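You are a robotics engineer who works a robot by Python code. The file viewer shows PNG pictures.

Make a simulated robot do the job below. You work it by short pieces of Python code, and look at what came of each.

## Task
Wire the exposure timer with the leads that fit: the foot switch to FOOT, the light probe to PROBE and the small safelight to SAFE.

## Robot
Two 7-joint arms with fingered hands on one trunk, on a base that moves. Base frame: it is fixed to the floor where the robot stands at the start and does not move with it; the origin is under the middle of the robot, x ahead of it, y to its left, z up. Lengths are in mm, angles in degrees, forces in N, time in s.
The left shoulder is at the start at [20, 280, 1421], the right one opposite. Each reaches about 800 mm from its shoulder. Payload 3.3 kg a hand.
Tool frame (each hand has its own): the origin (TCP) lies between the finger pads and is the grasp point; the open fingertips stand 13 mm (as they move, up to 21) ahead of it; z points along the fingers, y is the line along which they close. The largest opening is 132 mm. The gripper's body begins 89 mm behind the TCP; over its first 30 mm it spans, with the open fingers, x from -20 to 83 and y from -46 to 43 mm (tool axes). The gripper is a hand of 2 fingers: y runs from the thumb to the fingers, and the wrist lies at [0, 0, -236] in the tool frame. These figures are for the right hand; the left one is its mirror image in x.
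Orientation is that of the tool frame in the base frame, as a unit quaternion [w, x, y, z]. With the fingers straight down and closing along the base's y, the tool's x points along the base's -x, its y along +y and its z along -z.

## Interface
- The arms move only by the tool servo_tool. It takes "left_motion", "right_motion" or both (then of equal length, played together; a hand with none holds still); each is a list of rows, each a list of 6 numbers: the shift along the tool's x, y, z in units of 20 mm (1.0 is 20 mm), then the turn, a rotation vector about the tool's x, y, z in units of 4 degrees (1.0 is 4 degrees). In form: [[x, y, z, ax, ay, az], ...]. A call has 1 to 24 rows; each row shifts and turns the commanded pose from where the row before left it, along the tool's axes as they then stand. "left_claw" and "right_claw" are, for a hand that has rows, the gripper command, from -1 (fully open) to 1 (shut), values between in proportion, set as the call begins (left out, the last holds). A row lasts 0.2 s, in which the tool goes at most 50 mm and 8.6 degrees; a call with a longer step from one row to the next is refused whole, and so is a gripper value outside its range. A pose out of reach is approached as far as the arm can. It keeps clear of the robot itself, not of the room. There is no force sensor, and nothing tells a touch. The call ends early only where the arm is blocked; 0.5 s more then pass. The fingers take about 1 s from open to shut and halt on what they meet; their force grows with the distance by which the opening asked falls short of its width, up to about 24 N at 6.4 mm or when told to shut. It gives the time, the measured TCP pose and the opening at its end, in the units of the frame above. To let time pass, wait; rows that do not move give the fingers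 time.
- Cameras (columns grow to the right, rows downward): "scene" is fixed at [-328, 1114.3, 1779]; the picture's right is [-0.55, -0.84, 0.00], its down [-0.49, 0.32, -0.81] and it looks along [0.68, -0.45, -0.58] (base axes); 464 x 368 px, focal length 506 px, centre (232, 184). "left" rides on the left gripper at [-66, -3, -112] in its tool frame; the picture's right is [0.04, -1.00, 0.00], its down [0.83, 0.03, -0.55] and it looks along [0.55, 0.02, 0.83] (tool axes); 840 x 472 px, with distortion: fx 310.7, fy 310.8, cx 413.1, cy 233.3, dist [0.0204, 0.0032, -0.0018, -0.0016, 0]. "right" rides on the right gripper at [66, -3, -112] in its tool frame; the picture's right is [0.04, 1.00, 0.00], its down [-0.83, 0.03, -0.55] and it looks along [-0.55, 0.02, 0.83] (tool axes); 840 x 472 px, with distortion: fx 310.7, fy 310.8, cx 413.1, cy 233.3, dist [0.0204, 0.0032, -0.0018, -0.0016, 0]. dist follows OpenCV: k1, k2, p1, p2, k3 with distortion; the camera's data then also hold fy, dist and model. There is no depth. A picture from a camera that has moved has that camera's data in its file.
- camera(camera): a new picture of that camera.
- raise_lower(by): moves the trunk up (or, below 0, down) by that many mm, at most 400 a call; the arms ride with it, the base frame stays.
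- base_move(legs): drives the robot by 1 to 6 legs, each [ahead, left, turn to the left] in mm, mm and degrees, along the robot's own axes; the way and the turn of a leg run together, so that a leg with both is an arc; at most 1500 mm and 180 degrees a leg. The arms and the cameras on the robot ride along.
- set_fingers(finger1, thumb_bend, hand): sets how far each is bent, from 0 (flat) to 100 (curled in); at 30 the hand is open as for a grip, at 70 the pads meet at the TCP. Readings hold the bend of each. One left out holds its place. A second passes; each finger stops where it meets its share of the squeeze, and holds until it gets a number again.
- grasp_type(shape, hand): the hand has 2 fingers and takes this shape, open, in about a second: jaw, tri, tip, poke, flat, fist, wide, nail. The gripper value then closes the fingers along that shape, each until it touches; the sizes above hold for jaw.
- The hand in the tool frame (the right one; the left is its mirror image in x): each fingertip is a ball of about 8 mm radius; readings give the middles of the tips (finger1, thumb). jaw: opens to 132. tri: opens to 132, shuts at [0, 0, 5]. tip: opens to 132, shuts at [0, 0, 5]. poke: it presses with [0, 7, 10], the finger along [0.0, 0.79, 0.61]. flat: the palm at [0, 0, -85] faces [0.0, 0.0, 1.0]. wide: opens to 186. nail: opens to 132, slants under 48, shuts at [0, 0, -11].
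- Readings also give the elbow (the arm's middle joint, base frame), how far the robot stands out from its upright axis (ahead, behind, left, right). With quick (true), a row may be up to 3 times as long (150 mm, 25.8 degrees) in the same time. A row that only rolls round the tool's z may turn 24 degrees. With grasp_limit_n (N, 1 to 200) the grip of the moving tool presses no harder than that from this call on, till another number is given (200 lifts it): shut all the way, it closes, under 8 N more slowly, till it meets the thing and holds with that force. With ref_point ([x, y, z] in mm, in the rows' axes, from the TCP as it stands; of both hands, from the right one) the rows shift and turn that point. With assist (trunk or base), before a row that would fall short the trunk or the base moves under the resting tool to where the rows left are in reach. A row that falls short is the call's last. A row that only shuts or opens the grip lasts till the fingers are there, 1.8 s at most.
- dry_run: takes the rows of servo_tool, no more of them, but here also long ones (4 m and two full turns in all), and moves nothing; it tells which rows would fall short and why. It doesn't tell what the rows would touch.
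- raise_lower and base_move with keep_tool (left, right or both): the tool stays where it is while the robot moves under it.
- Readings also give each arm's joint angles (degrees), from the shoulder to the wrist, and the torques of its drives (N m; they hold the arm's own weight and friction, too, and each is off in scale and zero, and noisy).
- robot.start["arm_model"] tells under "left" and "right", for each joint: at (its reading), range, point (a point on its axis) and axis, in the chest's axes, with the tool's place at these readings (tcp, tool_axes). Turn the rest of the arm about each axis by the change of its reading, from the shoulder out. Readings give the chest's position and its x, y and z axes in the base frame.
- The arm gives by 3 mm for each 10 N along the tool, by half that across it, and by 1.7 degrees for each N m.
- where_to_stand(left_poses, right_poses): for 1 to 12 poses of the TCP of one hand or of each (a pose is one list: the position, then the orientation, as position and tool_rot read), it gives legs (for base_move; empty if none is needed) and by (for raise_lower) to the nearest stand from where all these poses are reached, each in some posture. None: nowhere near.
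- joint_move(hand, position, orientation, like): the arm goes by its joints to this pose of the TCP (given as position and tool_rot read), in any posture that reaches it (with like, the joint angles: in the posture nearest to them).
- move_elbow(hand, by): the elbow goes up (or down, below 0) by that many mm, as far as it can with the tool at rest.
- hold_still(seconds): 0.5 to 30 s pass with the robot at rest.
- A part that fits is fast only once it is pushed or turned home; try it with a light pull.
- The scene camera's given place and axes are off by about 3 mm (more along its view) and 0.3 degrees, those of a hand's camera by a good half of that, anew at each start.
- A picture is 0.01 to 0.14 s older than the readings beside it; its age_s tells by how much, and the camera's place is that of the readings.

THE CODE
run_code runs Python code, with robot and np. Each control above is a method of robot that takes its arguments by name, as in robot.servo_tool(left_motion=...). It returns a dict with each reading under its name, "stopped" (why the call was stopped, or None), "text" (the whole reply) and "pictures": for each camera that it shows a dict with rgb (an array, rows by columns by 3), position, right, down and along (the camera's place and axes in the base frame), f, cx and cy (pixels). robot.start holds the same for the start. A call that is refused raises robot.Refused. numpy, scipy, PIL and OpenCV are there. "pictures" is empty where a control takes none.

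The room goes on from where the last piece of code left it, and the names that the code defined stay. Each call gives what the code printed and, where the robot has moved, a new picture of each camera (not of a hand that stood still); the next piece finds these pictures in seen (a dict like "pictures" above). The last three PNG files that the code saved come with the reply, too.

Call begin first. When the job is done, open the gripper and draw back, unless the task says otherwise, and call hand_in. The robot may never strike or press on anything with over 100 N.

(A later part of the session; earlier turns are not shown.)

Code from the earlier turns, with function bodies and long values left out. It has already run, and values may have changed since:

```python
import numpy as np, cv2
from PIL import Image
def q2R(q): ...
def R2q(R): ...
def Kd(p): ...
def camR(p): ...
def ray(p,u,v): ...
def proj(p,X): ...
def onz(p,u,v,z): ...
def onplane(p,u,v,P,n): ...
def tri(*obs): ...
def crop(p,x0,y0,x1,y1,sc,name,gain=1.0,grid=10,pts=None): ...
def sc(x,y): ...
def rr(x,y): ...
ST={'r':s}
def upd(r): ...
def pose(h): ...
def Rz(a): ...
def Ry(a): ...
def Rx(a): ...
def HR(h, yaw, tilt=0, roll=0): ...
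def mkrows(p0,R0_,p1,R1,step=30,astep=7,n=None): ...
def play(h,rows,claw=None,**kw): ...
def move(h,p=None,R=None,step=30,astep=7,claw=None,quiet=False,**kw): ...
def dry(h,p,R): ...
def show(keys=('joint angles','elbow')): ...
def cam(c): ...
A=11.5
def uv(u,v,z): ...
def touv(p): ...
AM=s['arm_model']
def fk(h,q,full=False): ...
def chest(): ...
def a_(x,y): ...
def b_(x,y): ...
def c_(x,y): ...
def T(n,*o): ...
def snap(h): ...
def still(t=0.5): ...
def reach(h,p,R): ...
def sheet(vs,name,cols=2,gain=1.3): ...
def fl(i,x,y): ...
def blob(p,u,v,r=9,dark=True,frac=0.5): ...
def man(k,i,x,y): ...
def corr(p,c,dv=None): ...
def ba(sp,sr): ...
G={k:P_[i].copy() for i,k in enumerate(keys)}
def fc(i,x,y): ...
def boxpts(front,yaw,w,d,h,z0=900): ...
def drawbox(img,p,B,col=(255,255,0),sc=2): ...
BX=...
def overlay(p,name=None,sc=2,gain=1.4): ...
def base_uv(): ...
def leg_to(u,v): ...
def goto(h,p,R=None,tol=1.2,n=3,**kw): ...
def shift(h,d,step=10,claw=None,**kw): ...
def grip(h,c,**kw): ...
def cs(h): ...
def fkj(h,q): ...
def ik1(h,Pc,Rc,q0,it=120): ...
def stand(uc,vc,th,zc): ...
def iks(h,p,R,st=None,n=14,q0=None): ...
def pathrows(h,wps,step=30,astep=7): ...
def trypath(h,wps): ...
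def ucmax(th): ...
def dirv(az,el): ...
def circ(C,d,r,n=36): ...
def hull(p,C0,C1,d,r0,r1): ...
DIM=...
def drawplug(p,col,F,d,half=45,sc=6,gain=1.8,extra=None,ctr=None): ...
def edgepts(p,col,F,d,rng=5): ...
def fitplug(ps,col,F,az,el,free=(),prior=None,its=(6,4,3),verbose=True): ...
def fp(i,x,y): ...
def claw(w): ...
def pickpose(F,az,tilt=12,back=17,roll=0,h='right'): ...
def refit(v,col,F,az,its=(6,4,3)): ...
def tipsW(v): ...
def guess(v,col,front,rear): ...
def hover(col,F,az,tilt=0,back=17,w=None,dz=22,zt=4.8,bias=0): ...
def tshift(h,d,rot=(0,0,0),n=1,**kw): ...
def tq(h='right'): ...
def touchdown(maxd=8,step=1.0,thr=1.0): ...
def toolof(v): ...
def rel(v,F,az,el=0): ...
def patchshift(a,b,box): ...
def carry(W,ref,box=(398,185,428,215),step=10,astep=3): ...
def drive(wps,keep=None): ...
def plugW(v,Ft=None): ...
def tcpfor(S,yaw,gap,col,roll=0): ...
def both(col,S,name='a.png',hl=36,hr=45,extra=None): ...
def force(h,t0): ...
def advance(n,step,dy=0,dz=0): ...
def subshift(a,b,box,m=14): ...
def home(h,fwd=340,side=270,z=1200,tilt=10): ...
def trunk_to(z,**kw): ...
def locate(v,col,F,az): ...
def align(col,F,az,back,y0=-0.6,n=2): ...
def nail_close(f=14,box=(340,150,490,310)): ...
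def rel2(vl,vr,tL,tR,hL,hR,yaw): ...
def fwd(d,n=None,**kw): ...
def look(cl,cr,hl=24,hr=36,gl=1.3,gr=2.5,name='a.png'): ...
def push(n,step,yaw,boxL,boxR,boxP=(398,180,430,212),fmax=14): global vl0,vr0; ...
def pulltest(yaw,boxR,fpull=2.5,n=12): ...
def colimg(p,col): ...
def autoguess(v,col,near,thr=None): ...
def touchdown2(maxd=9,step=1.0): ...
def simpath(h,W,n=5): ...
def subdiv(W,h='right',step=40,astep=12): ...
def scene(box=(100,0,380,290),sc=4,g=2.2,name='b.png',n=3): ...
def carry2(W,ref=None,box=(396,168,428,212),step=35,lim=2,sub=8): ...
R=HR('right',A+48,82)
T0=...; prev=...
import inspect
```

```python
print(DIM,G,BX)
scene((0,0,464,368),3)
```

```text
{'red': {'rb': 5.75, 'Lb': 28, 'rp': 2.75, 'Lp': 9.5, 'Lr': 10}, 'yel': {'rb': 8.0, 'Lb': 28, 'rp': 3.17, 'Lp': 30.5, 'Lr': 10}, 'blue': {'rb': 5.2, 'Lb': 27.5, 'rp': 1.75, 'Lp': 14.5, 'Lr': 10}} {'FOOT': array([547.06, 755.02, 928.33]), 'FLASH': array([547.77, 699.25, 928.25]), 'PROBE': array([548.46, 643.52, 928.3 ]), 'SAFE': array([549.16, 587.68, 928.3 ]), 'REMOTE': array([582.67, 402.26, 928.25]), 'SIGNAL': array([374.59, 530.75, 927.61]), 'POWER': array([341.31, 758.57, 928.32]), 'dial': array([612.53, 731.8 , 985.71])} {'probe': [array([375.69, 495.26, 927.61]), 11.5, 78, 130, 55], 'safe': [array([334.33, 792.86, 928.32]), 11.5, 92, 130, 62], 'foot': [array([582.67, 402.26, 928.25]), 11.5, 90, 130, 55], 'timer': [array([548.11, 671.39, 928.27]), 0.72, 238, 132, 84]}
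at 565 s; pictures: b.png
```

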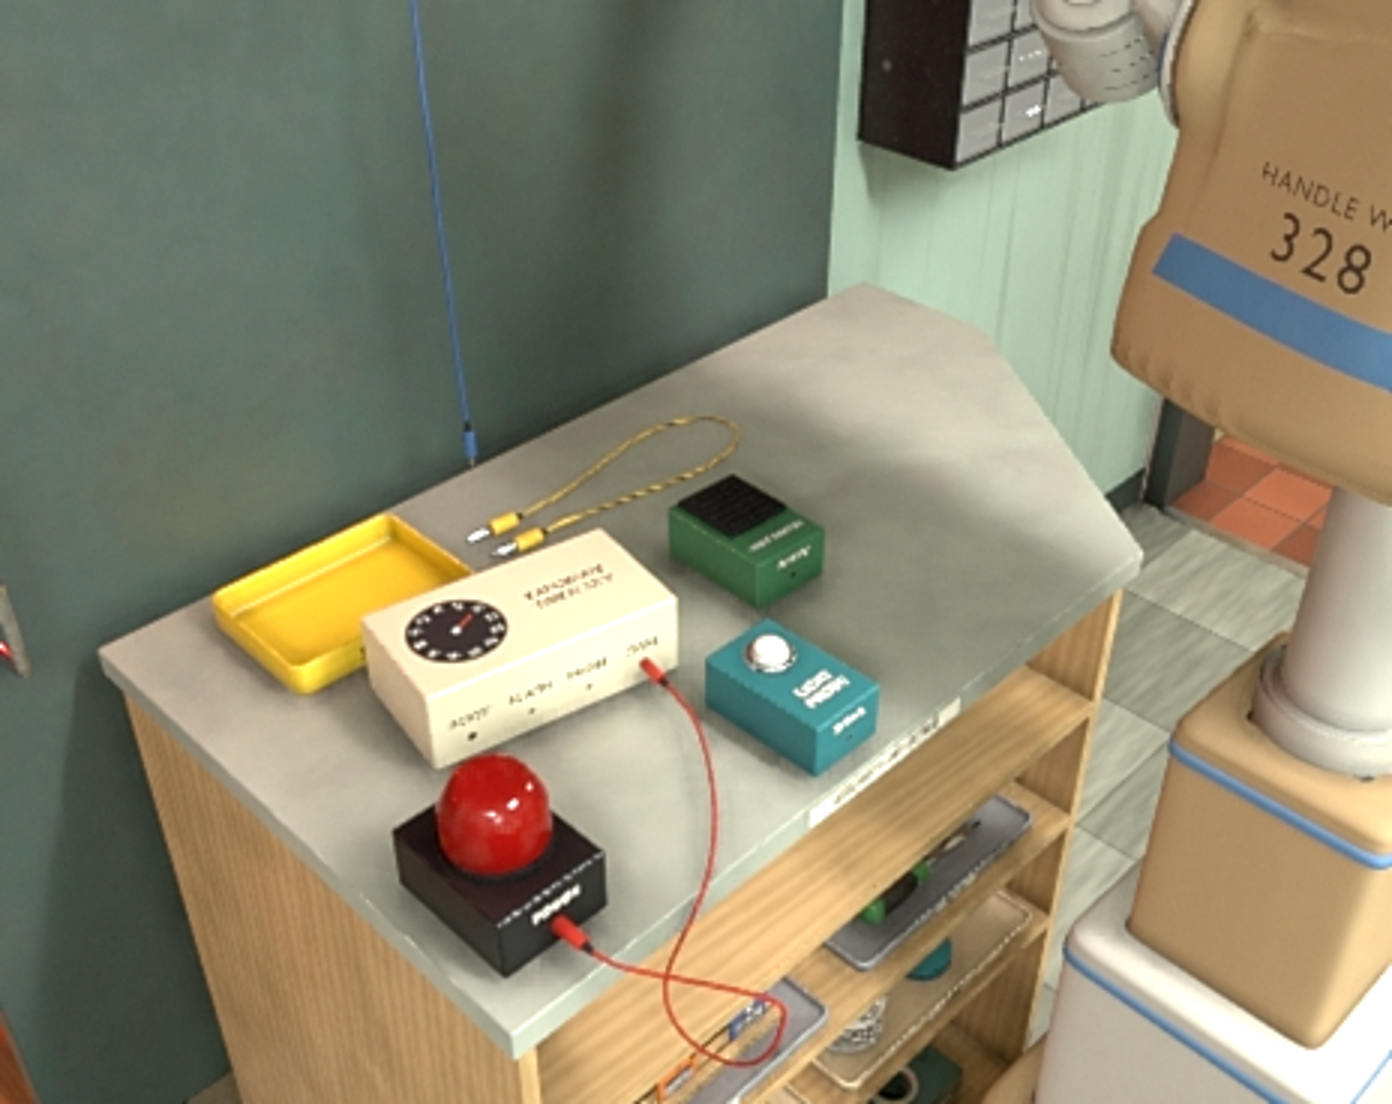

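```python
sc_=cam('scene')
for n,(a,b) in dict(apex=(738,432),l1=(690,418),l2=(700,468),l3=(600,468),l4=(600,508)).items(): print(n,touv(onz(sc_,a/3,b/3,902)))
print(base_uv(),touv(ST['r']['chest position']))
print(AM['right']['range'])
p,R=pose('right')
trypath('right',[(uv(985,400,1745),R)])
simpath('right',[(uv(985,400,1745),R)])
def simst(seq,q=None,n=6):
    # seq: list of (stand(u,v,th,z), p, yaw, tilt)
    q=np.array(ST['r']['right_joint angles']) if q is None else q
    prev=None
    for s in seq:
        cur=np.array(list(s[0])+list(s[1])+[s[2],s[3]],float)
        if prev is not None:
            for t in np.linspace(0,1,n+1)[1:]:
                x=prev+(cur-prev)*t
                q,mg,el,e=iks('right',uv(*x[4:7]),HR('right',A+x[7],x[8]),st=tuple(x[:4]),q0=q)[0]
            print(cur.round(),q.round(),round(mg),el.round(),round(e,1))
        prev=cur
simst([((174,175,89,1469),(1012,410,1655),48,82),((174,175,89,1469),(985,400,1745),48,82),((60,175,89,1469),(871,400,1745),48,82),((60,175,60,1469),(860,250,1745),25,82),((60,200,30,1469),(760,80,1745),0,82),((60,200,0,1469),(730,60,1660),0,82),((60,200,0,1469),(650,100,1500),0,60),((60,200,0,1469),(600,150,1300),0,30),((60,200,0,1469),(600,200,1100),0,0)])
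```

```text
apex [897.81  98.79 902.  ]
l1 [957.34 115.24 902.  ]
l2 [874.87 181.68 902.  ]
l3 [950.77 257.92 902.  ]
l4 [893.41 309.43 902.  ]
[173.69 175.09  89.1 ] [ 175.41  179.02 1469.5 ]
[[-66.0, 170.0], [-23.0, 147.0], [-147.0, 147.0], [2.0, 144.0], [-84.0, 84.0], [-115.0, 115.0], [-172.0, 172.0]]
every row is in reach
[ 38. 128.   3.  62. -61.   4.   7.] 19 [ 688.   99. 1627.] 0.0
[ 174.  175.   89. 1469.  985.  400. 1745.   48.   82.] [ 37. 127.   3.  62. -61.   4.   6.] 20 [ 687.  100. 1627.] 0.0
[  60.  175.   89. 1469.  871.  400. 1745.   48.   82.] [ 37. 127.   3.  62. -61.   4.   6.] 20 [ 573.  100. 1627.] 0.0
[  60.  175.   60. 1469.  860.  250. 1745.   25.   82.] [ -7. 128.  43.  71. -62. -16.  30.] 19 [ 525.  -21. 1661.] 0.0
[  60.  200.   30. 1469.  760.   80. 1745.    0.   82.] [-26. 147.  66.  72. -76. -25.  52.] 0 [ 395.  -93. 1696.] 11.1
[  60.  200.    0. 1469.  730.   60. 1660.    0.   82.] [-55. 147.  91.  73. -62. -39.  49.] 0 [ 290. -218. 1621.] 220.7
[  60.  200.    0. 1469.  650.  100. 1500.    0.   60.] [-53. 147.  82.  93. -80. -23.  84.] 0 [ 289. -219. 1623.] 214.4
[  60.  200.    0. 1469.  600.  150. 1300.    0.   30.] [-66. 147.  77.  90. -77.  -8.  90.] 0 [ 319. -219. 1569.] 261.9
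[  60.  200.    0. 1469.  600.  200. 1100.    0.    0.] [-66. 147.  52.  69. -48.  22.  85.] 0 [ 321. -223. 1558.] 395.2
at 567 s; pictures: scene
```

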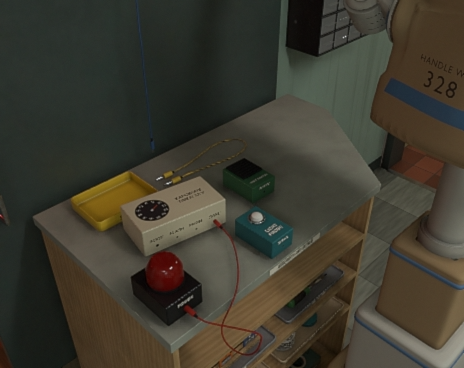

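```python
S1=(-60,200,64,1469)
simst([((174,175,89,1469),(1012,410,1655),48,82),((174,175,89,1469),(985,400,1745),48,82),((-60,200,89,1469),(751,425,1745),48,82),(S1,(770,61,1745),23,82),(S1,(770,61,1660),23,82),(S1,(680,90,1550),23,70),(S1,(620,130,1400),23,50),(S1,(600,200,1250),23,25),(S1,(600,250,1120),23,0),(S1,(600,300,1050),23,0),((0,300,30,1469),(600,300,1050),10,0),((100,500,0,1469),(600,400,1050),-10,0)])
print()
simst([((174,175,89,1469),(1012,410,1655),48,82),((174,175,89,1469),(985,400,1745),48,82),((-60,200,89,1469),(751,425,1745),48,82),(S1,(770,61,1745),23,82),(S1,(770,61,1660),23,82),(S1,(680,90,1550),23,82),(S1,(620,130,1400),23,82),(S1,(600,200,1250),23,60),(S1,(600,250,1120),23,30),(S1,(600,300,1050),23,0),((0,300,30,1469),(600,300,1050),10,0),((100,500,0,1469),(600,400,1050),-10,0)])
```

```text
[ 174.  175.   89. 1469.  985.  400. 1745.   48.   82.] [ 37. 127.   3.  62. -61.   4.   6.] 20 [ 687.  100. 1627.] 0.0
[ -60.  200.   89. 1469.  751.  425. 1745.   48.   82.] [ 37. 127.   3.  62. -61.   4.   6.] 20 [ 453.  125. 1627.] 0.0
[ -60.  200.   64. 1469.  770.   61. 1745.   23.   82.] [ 37. 127.   3.  62. -61.   4.   6.] 20 [ 373.  -85. 1627.] 0.0
[ -60.  200.   64. 1469.  770.   61. 1660.   23.   82.] [ 65. 122. -21.  84. -57.  -6.  10.] 25 [ 376. -127. 1555.] 0.0
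[ -60.  200.   64. 1469.  680.   90. 1550.   23.   70.] [ 75. 133. -34. 117. -65.  -8.  34.] 14 [ 329. -161. 1539.] 0.0
[ -60.  200.   64. 1469.  620.  130. 1400.   23.   50.] [ 64. 134. -43. 135. -65.  -9.  55.] 13 [ 336. -147. 1570.] 0.0
[ -60.  200.   64. 1469.  600.  200. 1250.   23.   25.] [ 14. 120. -29. 123. -55.  -5.  68.] 27 [ 432.  -29. 1604.] 0.0
[ -60.  200.   64. 1469.  600.  250. 1120.   23.    0.] [-52. 125.   5.  86. -38.  24.  67.] 14 [ 482.  127. 1551.] 0.0
[ -60.  200.   64. 1469.  600.  300. 1050.   23.    0.] [-66. 138.   3.  74. -17.  28.  83.] 0 [ 470.  196. 1532.] 72.2
[   0.  300.   30. 1469.  600.  300. 1050.   10.    0.] [-66. 147.  29.  64. -33.  29.  81.] 0 [ 440.   57. 1550.] 216.1
[ 100.  500.    0. 1469.  600.  400. 1050.  -10.    0.] [-66. 147.  48.  77. -44.  16.  89.] 0 [ 361.   75. 1556.] 315.9

[ 174.  175.   89. 1469.  985.  400. 1745.   48.   82.] [ 37. 127.   3.  62. -61.   4.   6.] 20 [ 687.  100. 1627.] 0.0
[ -60.  200.   89. 1469.  751.  425. 1745.   48.   82.] [ 37. 127.   3.  62. -61.   4.   6.] 20 [ 453.  125. 1627.] 0.0
[ -60.  200.   64. 1469.  770.   61. 1745.   23.   82.] [ 37. 127.   3.  62. -61.   4.   6.] 20 [ 373.  -85. 1627.] 0.0
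[ -60.  200.   64. 1469.  770.   61. 1660.   23.   82.] [ 65. 122. -21.  84. -57.  -6.  10.] 25 [ 376. -127. 1555.] 0.0
[ -60.  200.   64. 1469.  680.   90. 1550.   23.   82.] [ 98. 131. -48. 126. -62. -20.  26.] 16 [ 337. -166. 1462.] 0.0
[ -60.  200.   64. 1469.  620.  130. 1400.   23.   82.] [  87.  147. -103.  144.    9.  -42.   -8.] 0 [ 268. -192. 1472.] 33.9
[ -60.  200.   64. 1469.  600.  200. 1250.   23.   60.] [ 29. 113. -88. 143.  38. -62.   2.] 34 [ 435.  -67. 1546.] 0.0
[ -60.  200.   64. 1469.  600.  250. 1120.   23.   30.] [ 16.  87. -34. 114. -60. -36.  59.] 24 [ 478.   -6. 1447.] 0.0
[ -60.  200.   64. 1469.  600.  300. 1050.   23.    0.] [  79.   58. -104.   59.  -67.    7.   44.] 17 [ 488.  149. 1429.] 0.0
[   0.  300.   30. 1469.  600.  300. 1050.   10.    0.] [  82.    4. -140.   24.  -56.   40.   56.] 7 [ 408.  206. 1408.] 0.0
[ 100.  500.    0. 1469.  600.  400. 1050.  -10.    0.] [  82.  -21. -147.   23.  -42.   51.   82.] 0 [ 381.  334. 1410.] 73.8
at 567 s; pictures: none, as the robot has not moved
```

```python
p,R=pose('right');vb=cs('right')
move('right',uv(1005,408,1700),R,step=8);
move('right',uv(985,400,1750),R,step=8);show()
print(patchshift(vb,cs('right'),(398,250,424,292)))
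scene((60,0,400,290),4)
```

```text
right at [ 901.6  599.5 1699.4] err [-1.88 -0.67 -0.6 ] rot err [-0.07 -0.05 -0.15] w 4.5
right at [ 885.2  590.  1749.9] err [-0.28  1.65 -0.1 ] rot err [-0.22  0.06  0.  ] w 4.5
left [-193.8, 493.4, 1296.6] 132.1 [[124.8, 44.2, -101.4, 129.2, -83.4, 17.4, 84.0], [-360.4, 326.8, 1594.7]]
right [885.2, 590.0, 1749.9] 4.5 [[35.7, 139.0, -19.7, 65.5, -41.2, 17.9, 22.6], [622.4, 216.0, 1657.9]]
[135.3, 206.2, 100.6] [136.6, 210.2, 1468.4] [0.0007, 0.0015, 1.0] [-750.0, 11.0] [353.0, 302.0, 527.0, 834.0] 570.2
(np.int64(0), np.int64(0), 0.99)
at 570 s; pictures: scene, right, b.png
```

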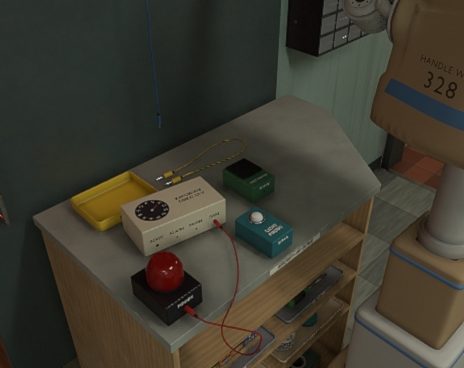

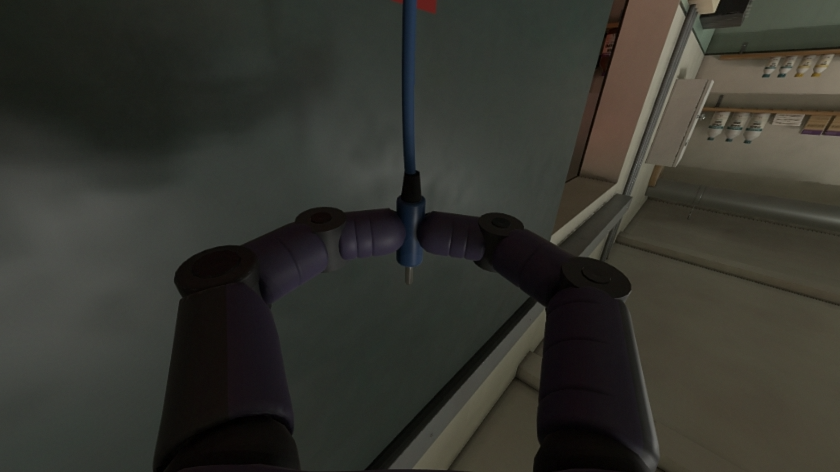

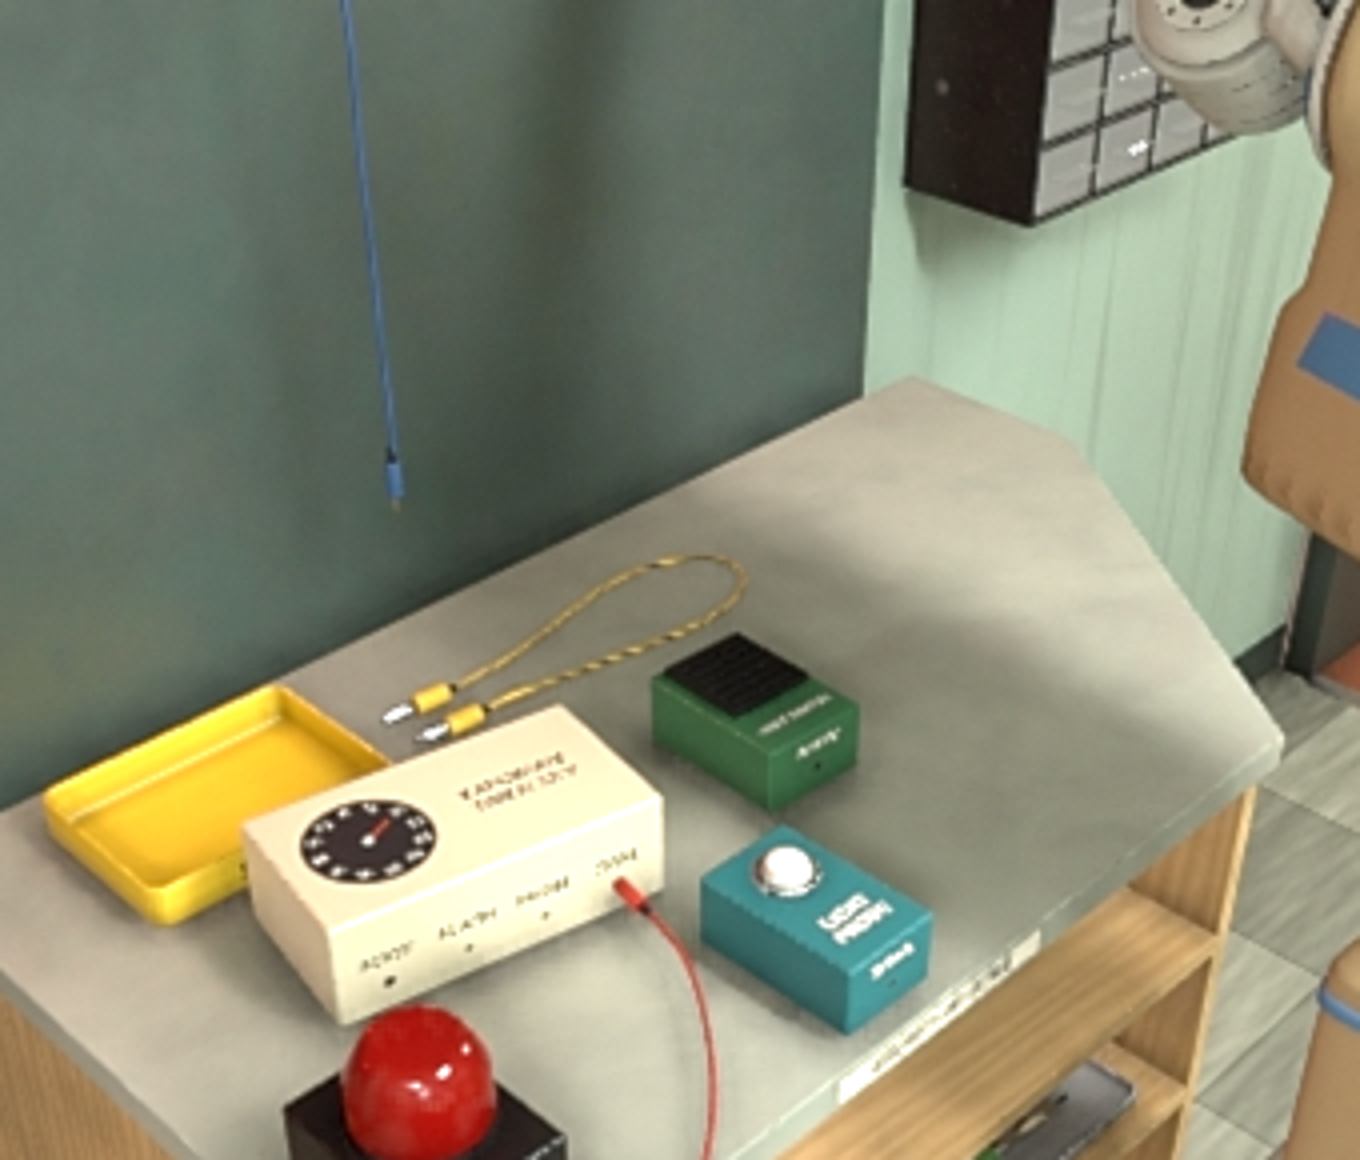

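```python
drive([(60,175,89),(60,175,65),(-60,200,65)]);still(2);show()
print(patchshift(vb,cs('right'),(398,250,424,292)))
scene((100,0,440,290),4)
```

```text
base [ 58.76 177.96  89.5 ] tool [ 873.11  401.69 1749.9 ] [35.7, 138.9, -19.8, 65.5, -41.2, 17.9, 22.6] 4.5 t 573.1
base [ 59.9  174.56  64.6 ] tool [ 893.39   46.42 1749.8 ] [35.8, 139.0, -19.7, 65.7, -41.2, 17.8, 22.6] 4.5 t 574.9
base [-61.98 203.44  64.7 ] tool [ 770.71   72.4  1749.5 ] [35.7, 138.9, -19.8, 65.5, -41.2, 17.9, 22.6] 4.5 t 576.9
left [-281.8, 584.2, 1295.4] 132.1 [[124.8, 44.2, -101.4, 129.2, -83.4, 17.4, 84.0], [-501.3, 498.2, 1596.1]]
right [741.2, 224.2, 1749.4] 4.5 [[35.8, 139.0, -19.8, 65.6, -41.2, 17.8, 22.6], [342.1, -8.8, 1658.4]]
[-101.1, 187.1, 76.2] [-97.5, 189.1, 1468.7] [0.0014, 0.001, 1.0] [-751.0, 10.0] [353.0, 302.0, 526.0, 834.0] 579.0
(np.int64(-1), np.int64(-1), 0.82)
at 579 s; pictures: scene, right, left, b.png
```

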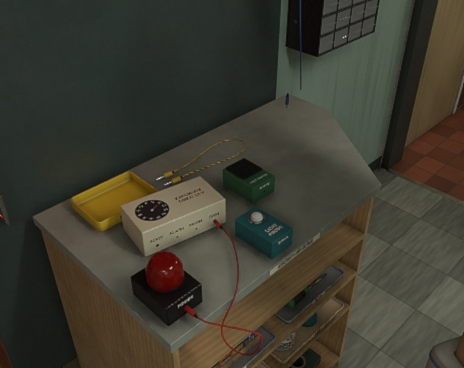

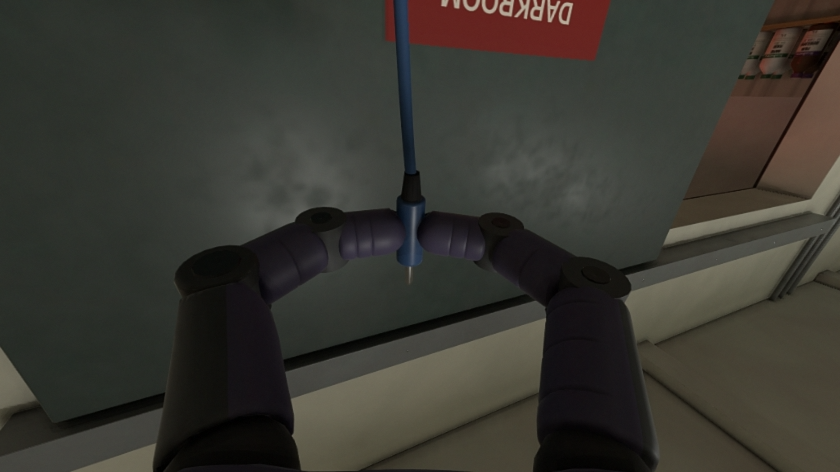

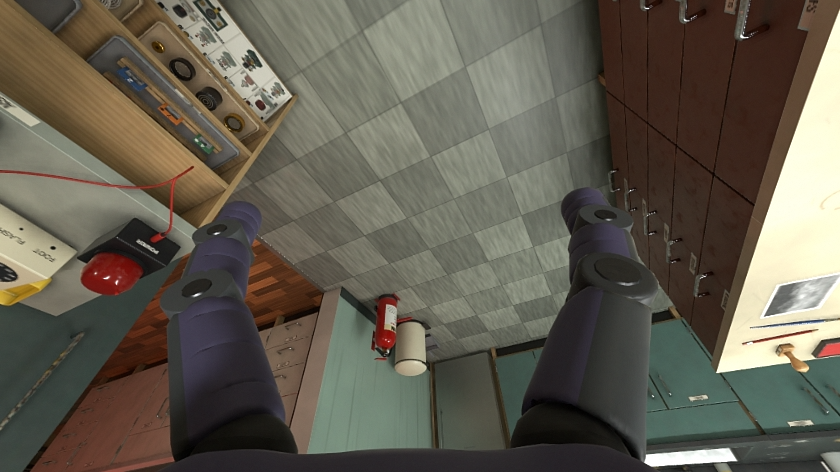

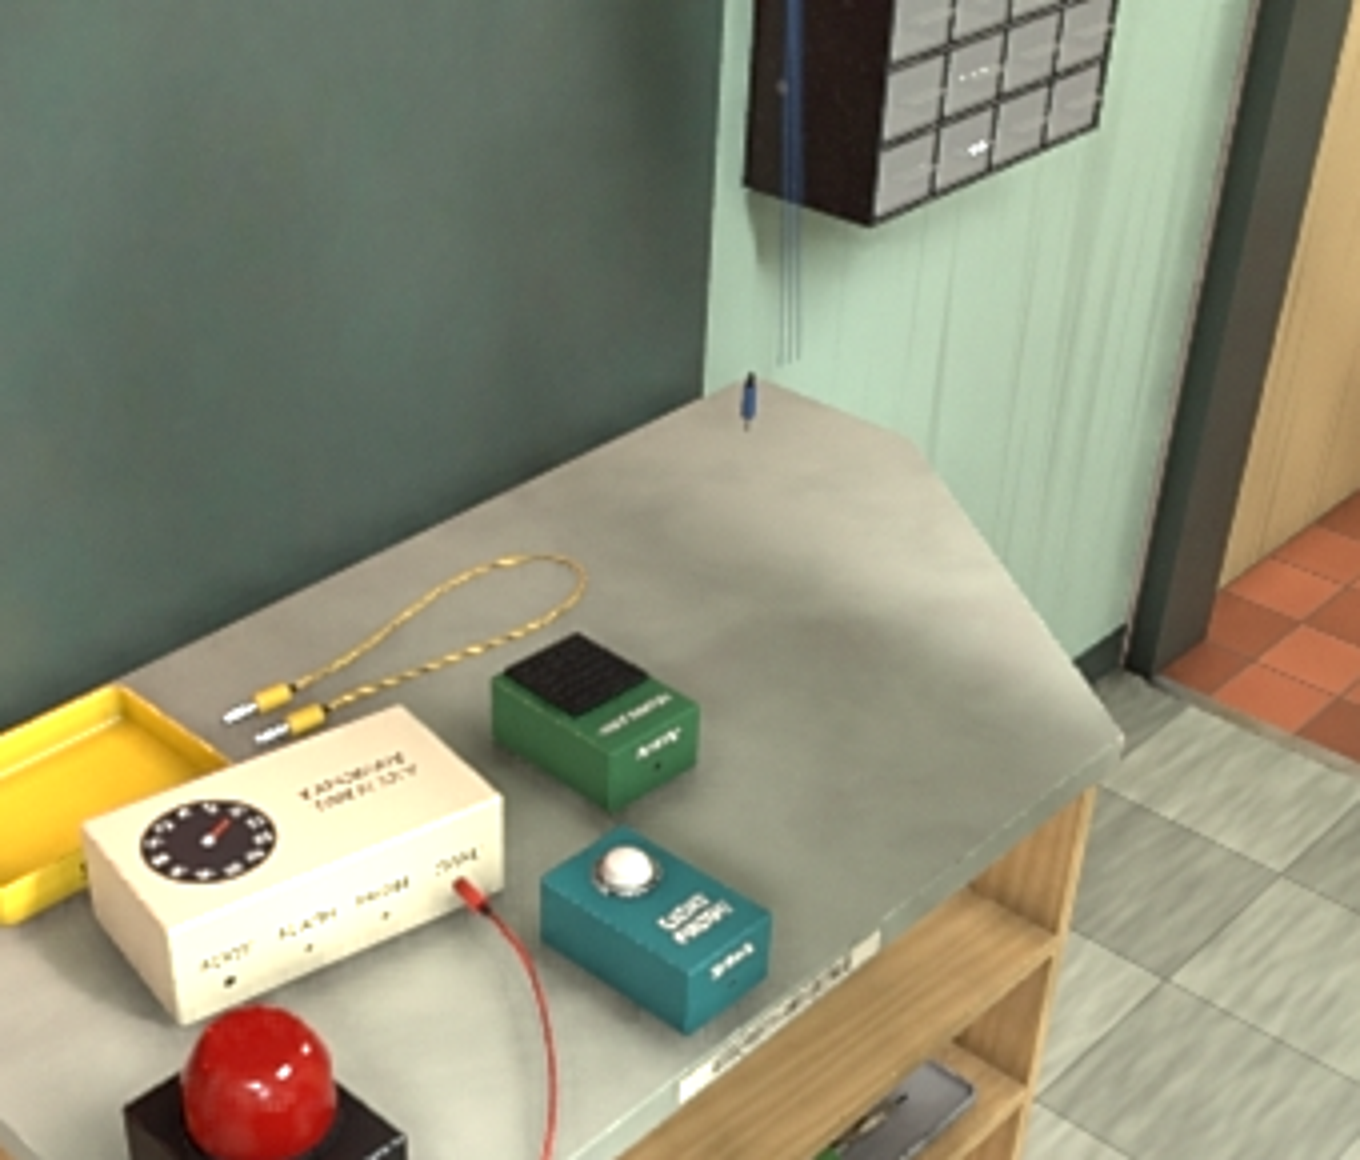

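```python
ims=[]
for i in range(6):
    still(1.3 if i<3 else 4);v=cam('scene');ims.append(crop(v,255,50,325,140,4,None,2.2))
Image.fromarray(np.hstack(ims)).save('a.png');print(ST['r']['time'])
```

```text
598.3
at 598 s; pictures: scene, a.png
```

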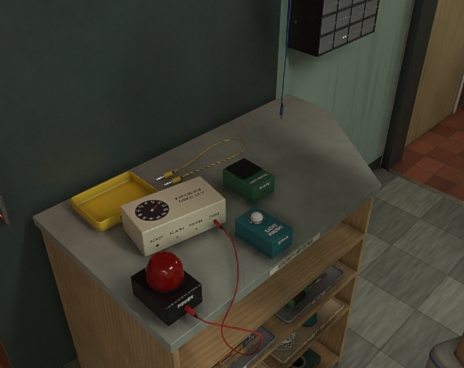

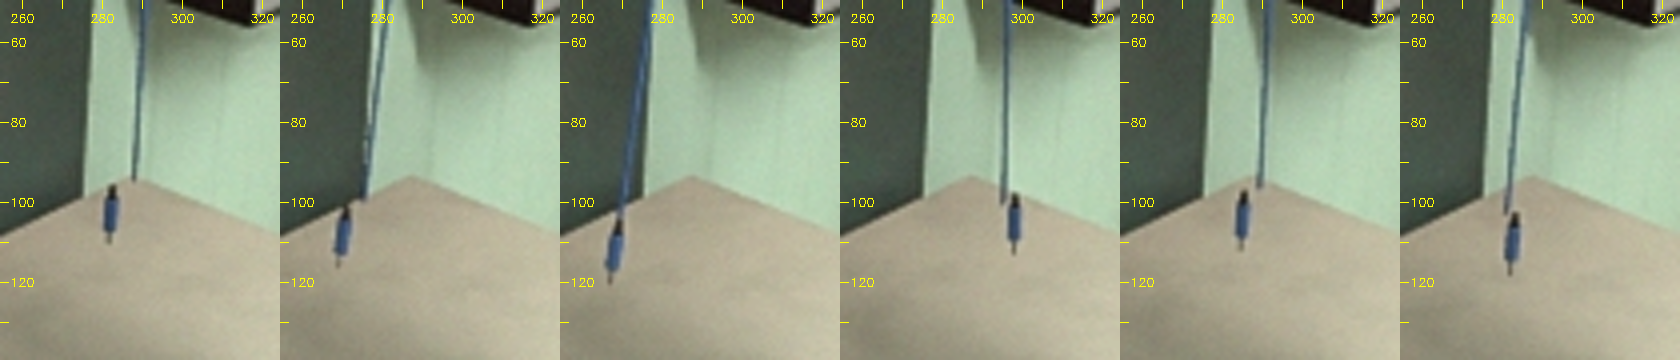

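```python
p,R=pose('right')
W=[(uv(785,70,1665),R),(uv(775,70,1640),R),(uv(720,70,1600),R)]
if trypath('right',W):
    for w in W:
        move('right',*w,step=6);still(1)
show()
scene((180,40,400,220),5,n=1)
```

```text
every row is in reach
right at [ 755.5  224.5 1666.3] err [ 0.21 -0.6   1.3 ] rot err [0. 0. 0.] w 4.4
right at [ 743.8  221.5 1639.9] err [-1.69 -1.6  -0.1 ] rot err [ 0.06 -0.24 -0.17] w 4.4
right at [ 693.4  213.1 1599.6] err [ 1.81  0.96 -0.4 ] rot err [ 0.12 -0.13 -0.08] w 4.4
left [-281.9, 583.9, 1295.5] 132.1 [[124.5, 44.2, -101.5, 129.2, -83.3, 17.0, 84.0], [-501.0, 506.3, 1596.7]]
right [693.9, 213.4, 1599.5] 4.4 [[79.1, 135.2, -42.9, 108.2, -47.3, -8.1, 20.5], [345.0, -92.5, 1530.0]]
[-101.1, 187.0, 76.2] [-98.6, 188.1, 1470.3] [0.0013, 0.0006, 1.0] [-751.0, 10.0] [353.0, 302.0, 526.0, 790.0] 611.9
at 612 s; pictures: scene, right, b.png
```

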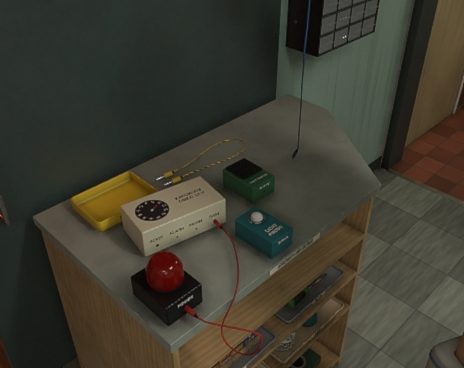

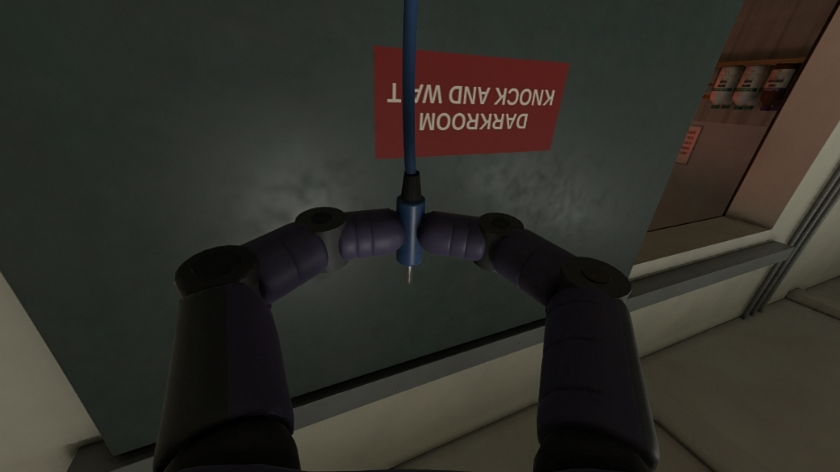

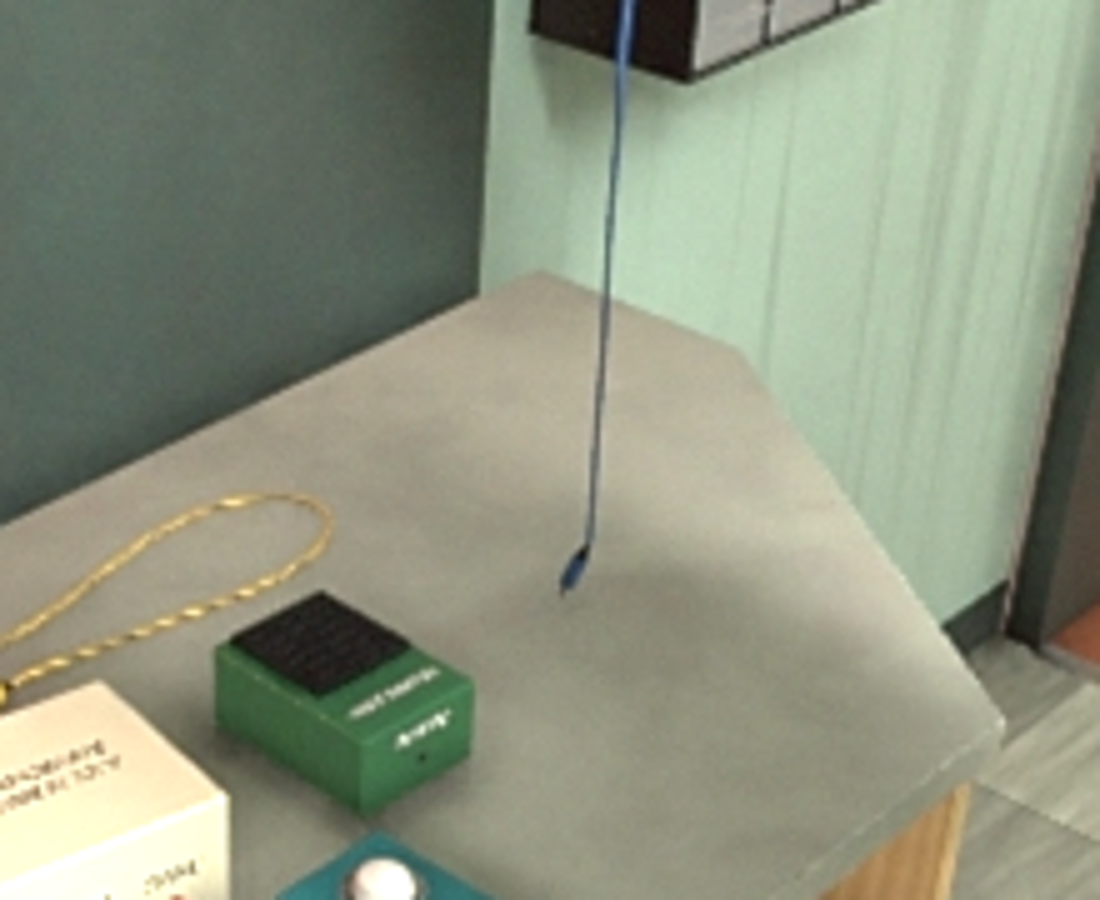

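```python
sc_=cam('scene');print(touv(onz(sc_,292.6,159,900)))
p,R=pose('right')
W=[(uv(660,75,1590),R),(uv(630,80,1565),R)]
simpath('right',W)
drive([(-150,205,65)]);still(1)
ims=[crop(cam('scene'),260,110,350,200,6,None,2.4)]
move('right',pose('right')[0]+uv(-10,5,-35),R,step=6);still(1);ims.append(crop(cam('scene'),260,110,350,200,6,None,2.4))
Image.fromarray(np.hstack(ims)).save('a.png');show()
```

```text
[730.39  57.43 900.  ]
[ 91. 134. -35. 123. -66. -12.  29.] 13 [ 322. -170. 1490.] 0.0
[ 96. 137. -36. 134. -69. -13.  35.] 10 [ 307. -177. 1471.] 0.0
base [-150.7   205.78   64.8 ] tool [ 633.7    73.13 1598.5 ] [79.2, 135.2, -43.1, 108.2, -47.2, -8.2, 20.4] 4.4 t 614.9
right at [ 596.4  200.4 1564.1] err [ 0.6  -0.21  0.7 ] rot err [ 0.13 -0.13  0.08] w 4.4
left [-367.6, 568.4, 1296.4] 132.1 [[124.3, 44.2, -101.6, 129.3, -83.2, 16.7, 84.1], [-585.9, 488.3, 1599.7]]
right [596.7, 200.5, 1564.0] 4.4 [[89.0, 135.2, -50.3, 115.1, -48.5, -13.2, 18.7], [260.8, -112.9, 1493.3]]
[-188.5, 171.7, 76.3] [-184.1, 172.9, 1472.5] [0.0013, 0.0006, 1.0] [-752.0, 9.0] [353.0, 305.0, 527.0, 779.0] 618.6
at 619 s; pictures: scene, right, left, a.png
```

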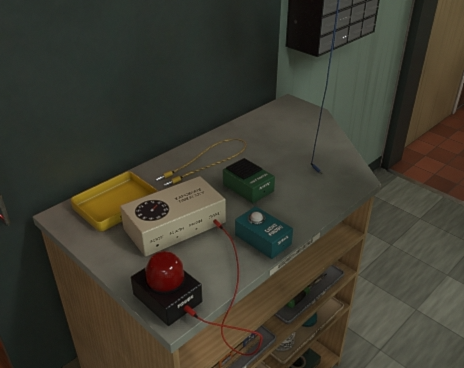

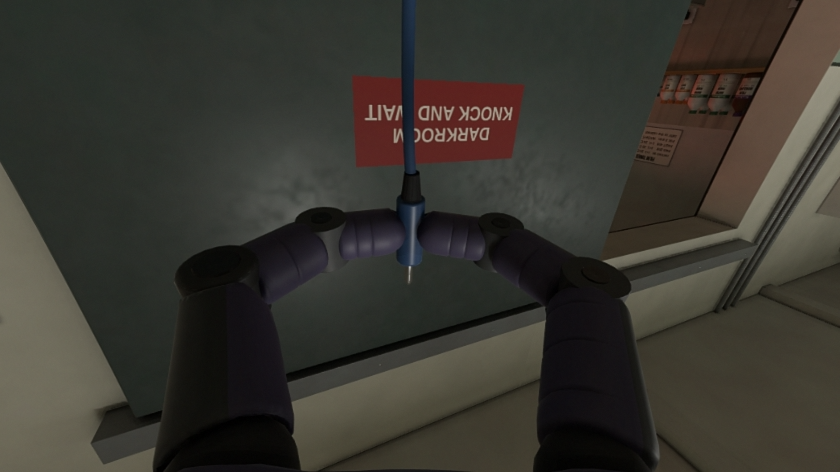

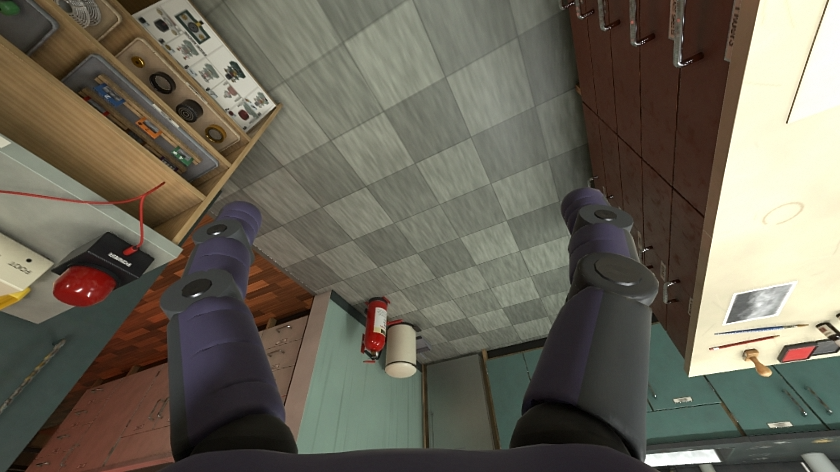

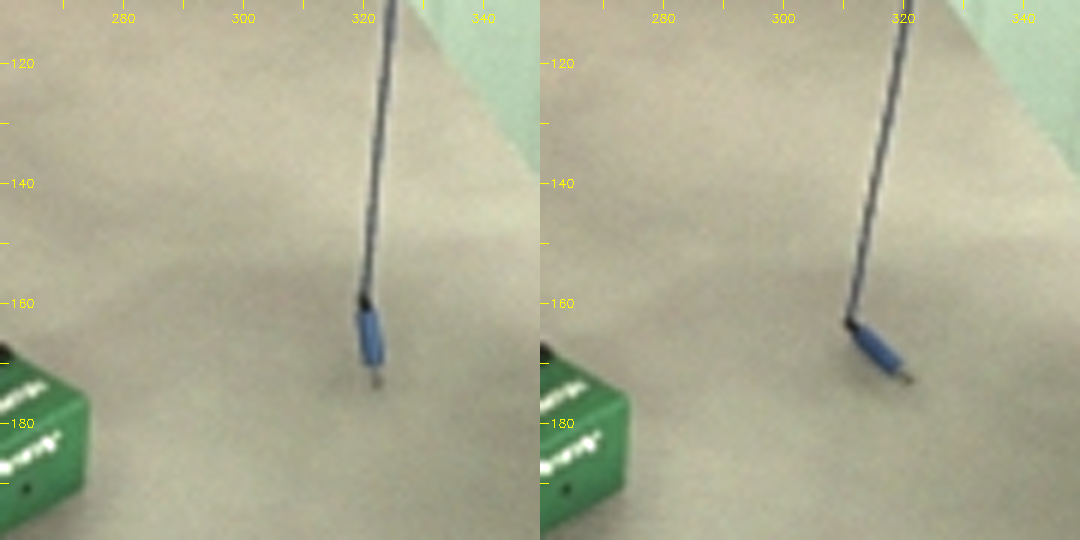

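```python
p,R=pose('right')
W=[(uv(700,30,1580),R),(uv(810,10,1580),R),(uv(840,60,1580),R),(uv(820,110,1580),R),(uv(750,110,1575),R),(uv(680,110,1565),R)]
ims=[]
if trypath('right',W):
    for w in W:
        move('right',*w,step=7);ims.append(crop(cam('scene'),230,100,350,200,4,None,2.4))
    Image.fromarray(np.vstack([np.hstack(ims[:3]),np.hstack(ims[3:])])).save('a.png');show()
```

```text
every row is in reach
right at [ 679.7  167.4 1579.1] err [-0.27 -1.56 -0.9 ] rot err [-0.11  0.05 -0.1 ] w 4.4
right at [ 792.7  171.4 1582.3] err [0.95 0.11 2.3 ] rot err [-0.03  0.07 -0.18] w 4.4
right at [ 812.5  227.2 1579.4] err [ 1.33  0.94 -0.6 ] rot err [ 0.33 -0.14  0.4 ] w 4.6
right at [ 780.8  269.9 1579.8] err [-0.81 -1.37 -0.2 ] rot err [-0.28  0.24 -0.51] w 4.6
right at [ 711.6  257.9 1574.3] err [-1.41  0.58 -0.7 ] rot err [ 0.19 -0.19  0.56] w 4.6
right at [ 645.   242.7 1565. ] err [ 0.58 -0.66  0.  ] rot err [-0.26  0.26 -0.15] w 4.6
left [-367.8, 568.3, 1296.4] 132.1 [[124.6, 44.2, -101.5, 129.2, -83.3, 17.1, 84.0], [-584.3, 488.9, 1597.7]]
right [645.0, 242.7, 1565.0] 4.6 [[73.5, 129.1, -51.3, 104.2, -35.7, -13.6, 18.8], [285.1, -80.9, 1537.0]]
[-188.5, 171.7, 76.3] [-183.7, 174.0, 1470.9] [0.0013, 0.0008, 1.0] [-752.0, 9.0] [353.0, 305.0, 527.0, 816.0] 635.5
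at 635 s; pictures: scene, right, a.png
```

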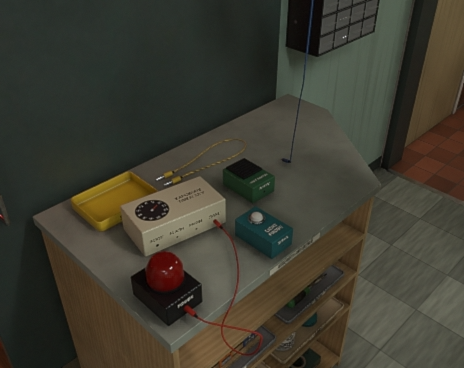

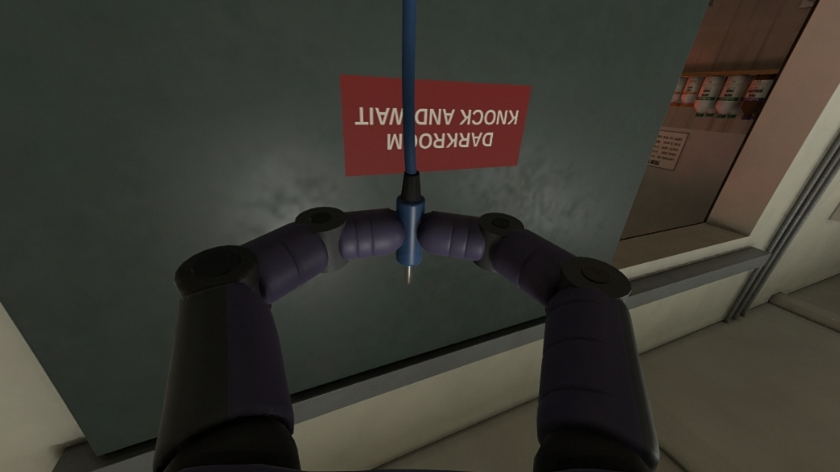

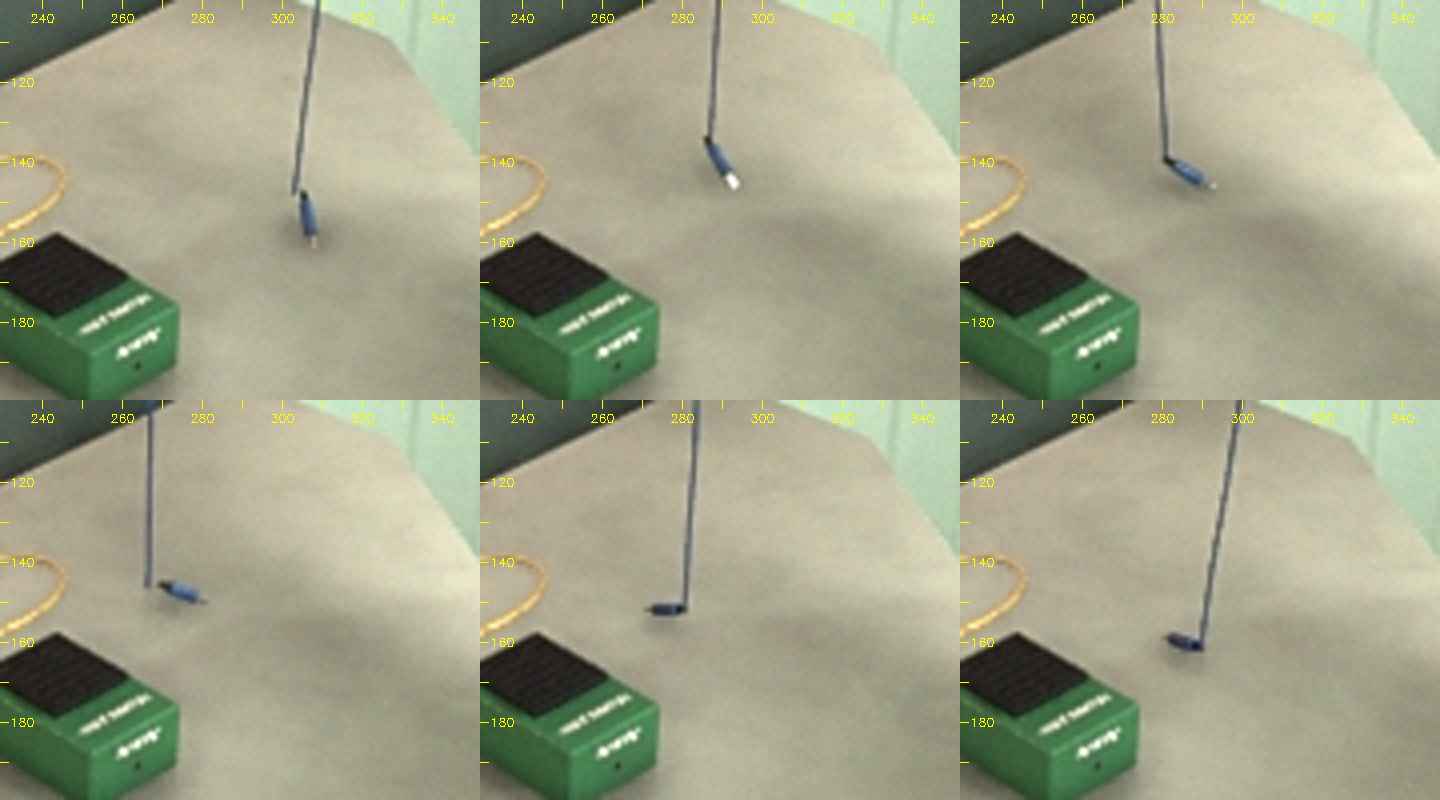

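```python
W=[(uv(645,110,1530),HR('right',A+23,80)),(uv(610,120,1450),HR('right',A+23,70)),(uv(590,150,1350),HR('right',A+23,55))]
ims=[]
if trypath('right',W):
    for w in W:
        move('right',*w,step=9,astep=3);ims.append(crop(cam('scene'),240,110,380,230,4,None,2.4));print(ST['r']['right_joint angles'],ST['r']['right_elbow'])
    Image.fromarray(np.hstack(ims)).save('a.png');show()
```

```text
every row is in reach
right at [ 611.1  237.4 1531.7] err [0.98 1.02 1.7 ] rot err [-0.07 -0.17  0.02] w 4.6
[78.2, 134.3, -57.5, 115.8, -35.3, -18.0, 22.1] [265.2, -106.2, 1524.3]
right at [ 572.2  239.6 1448.2] err [-1.63  0.39 -1.8 ] rot err [ 0.4  -0.35 -0.2 ] w 4.6
[77.8, 137.1, -64.4, 126.3, -38.9, -22.2, 29.1] [255.7, -107.9, 1526.3]
right at [ 549.8  263.4 1349.5] err [ 1.55 -1.22 -0.5 ] rot err [-0.21  0.19  0.05] w 4.6
[68.6, 128.9, -66.4, 126.6, -46.5, -23.1, 39.2] [292.2, -73.9, 1540.9]
left [-367.5, 568.6, 1296.4] 132.1 [[124.6, 44.2, -101.5, 129.3, -83.3, 17.1, 84.1], [-585.6, 485.2, 1595.2]]
right [549.8, 263.4, 1349.5] 4.6 [[68.6, 128.9, -66.4, 126.6, -46.5, -23.1, 39.2], [292.2, -73.9, 1540.9]]
[-188.5, 171.7, 76.3] [-183.6, 174.5, 1470.9] [0.0014, 0.0011, 1.0] [-752.0, 9.0] [353.0, 305.0, 527.0, 725.0] 645.6
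at 646 s; pictures: scene, right, a.png
```

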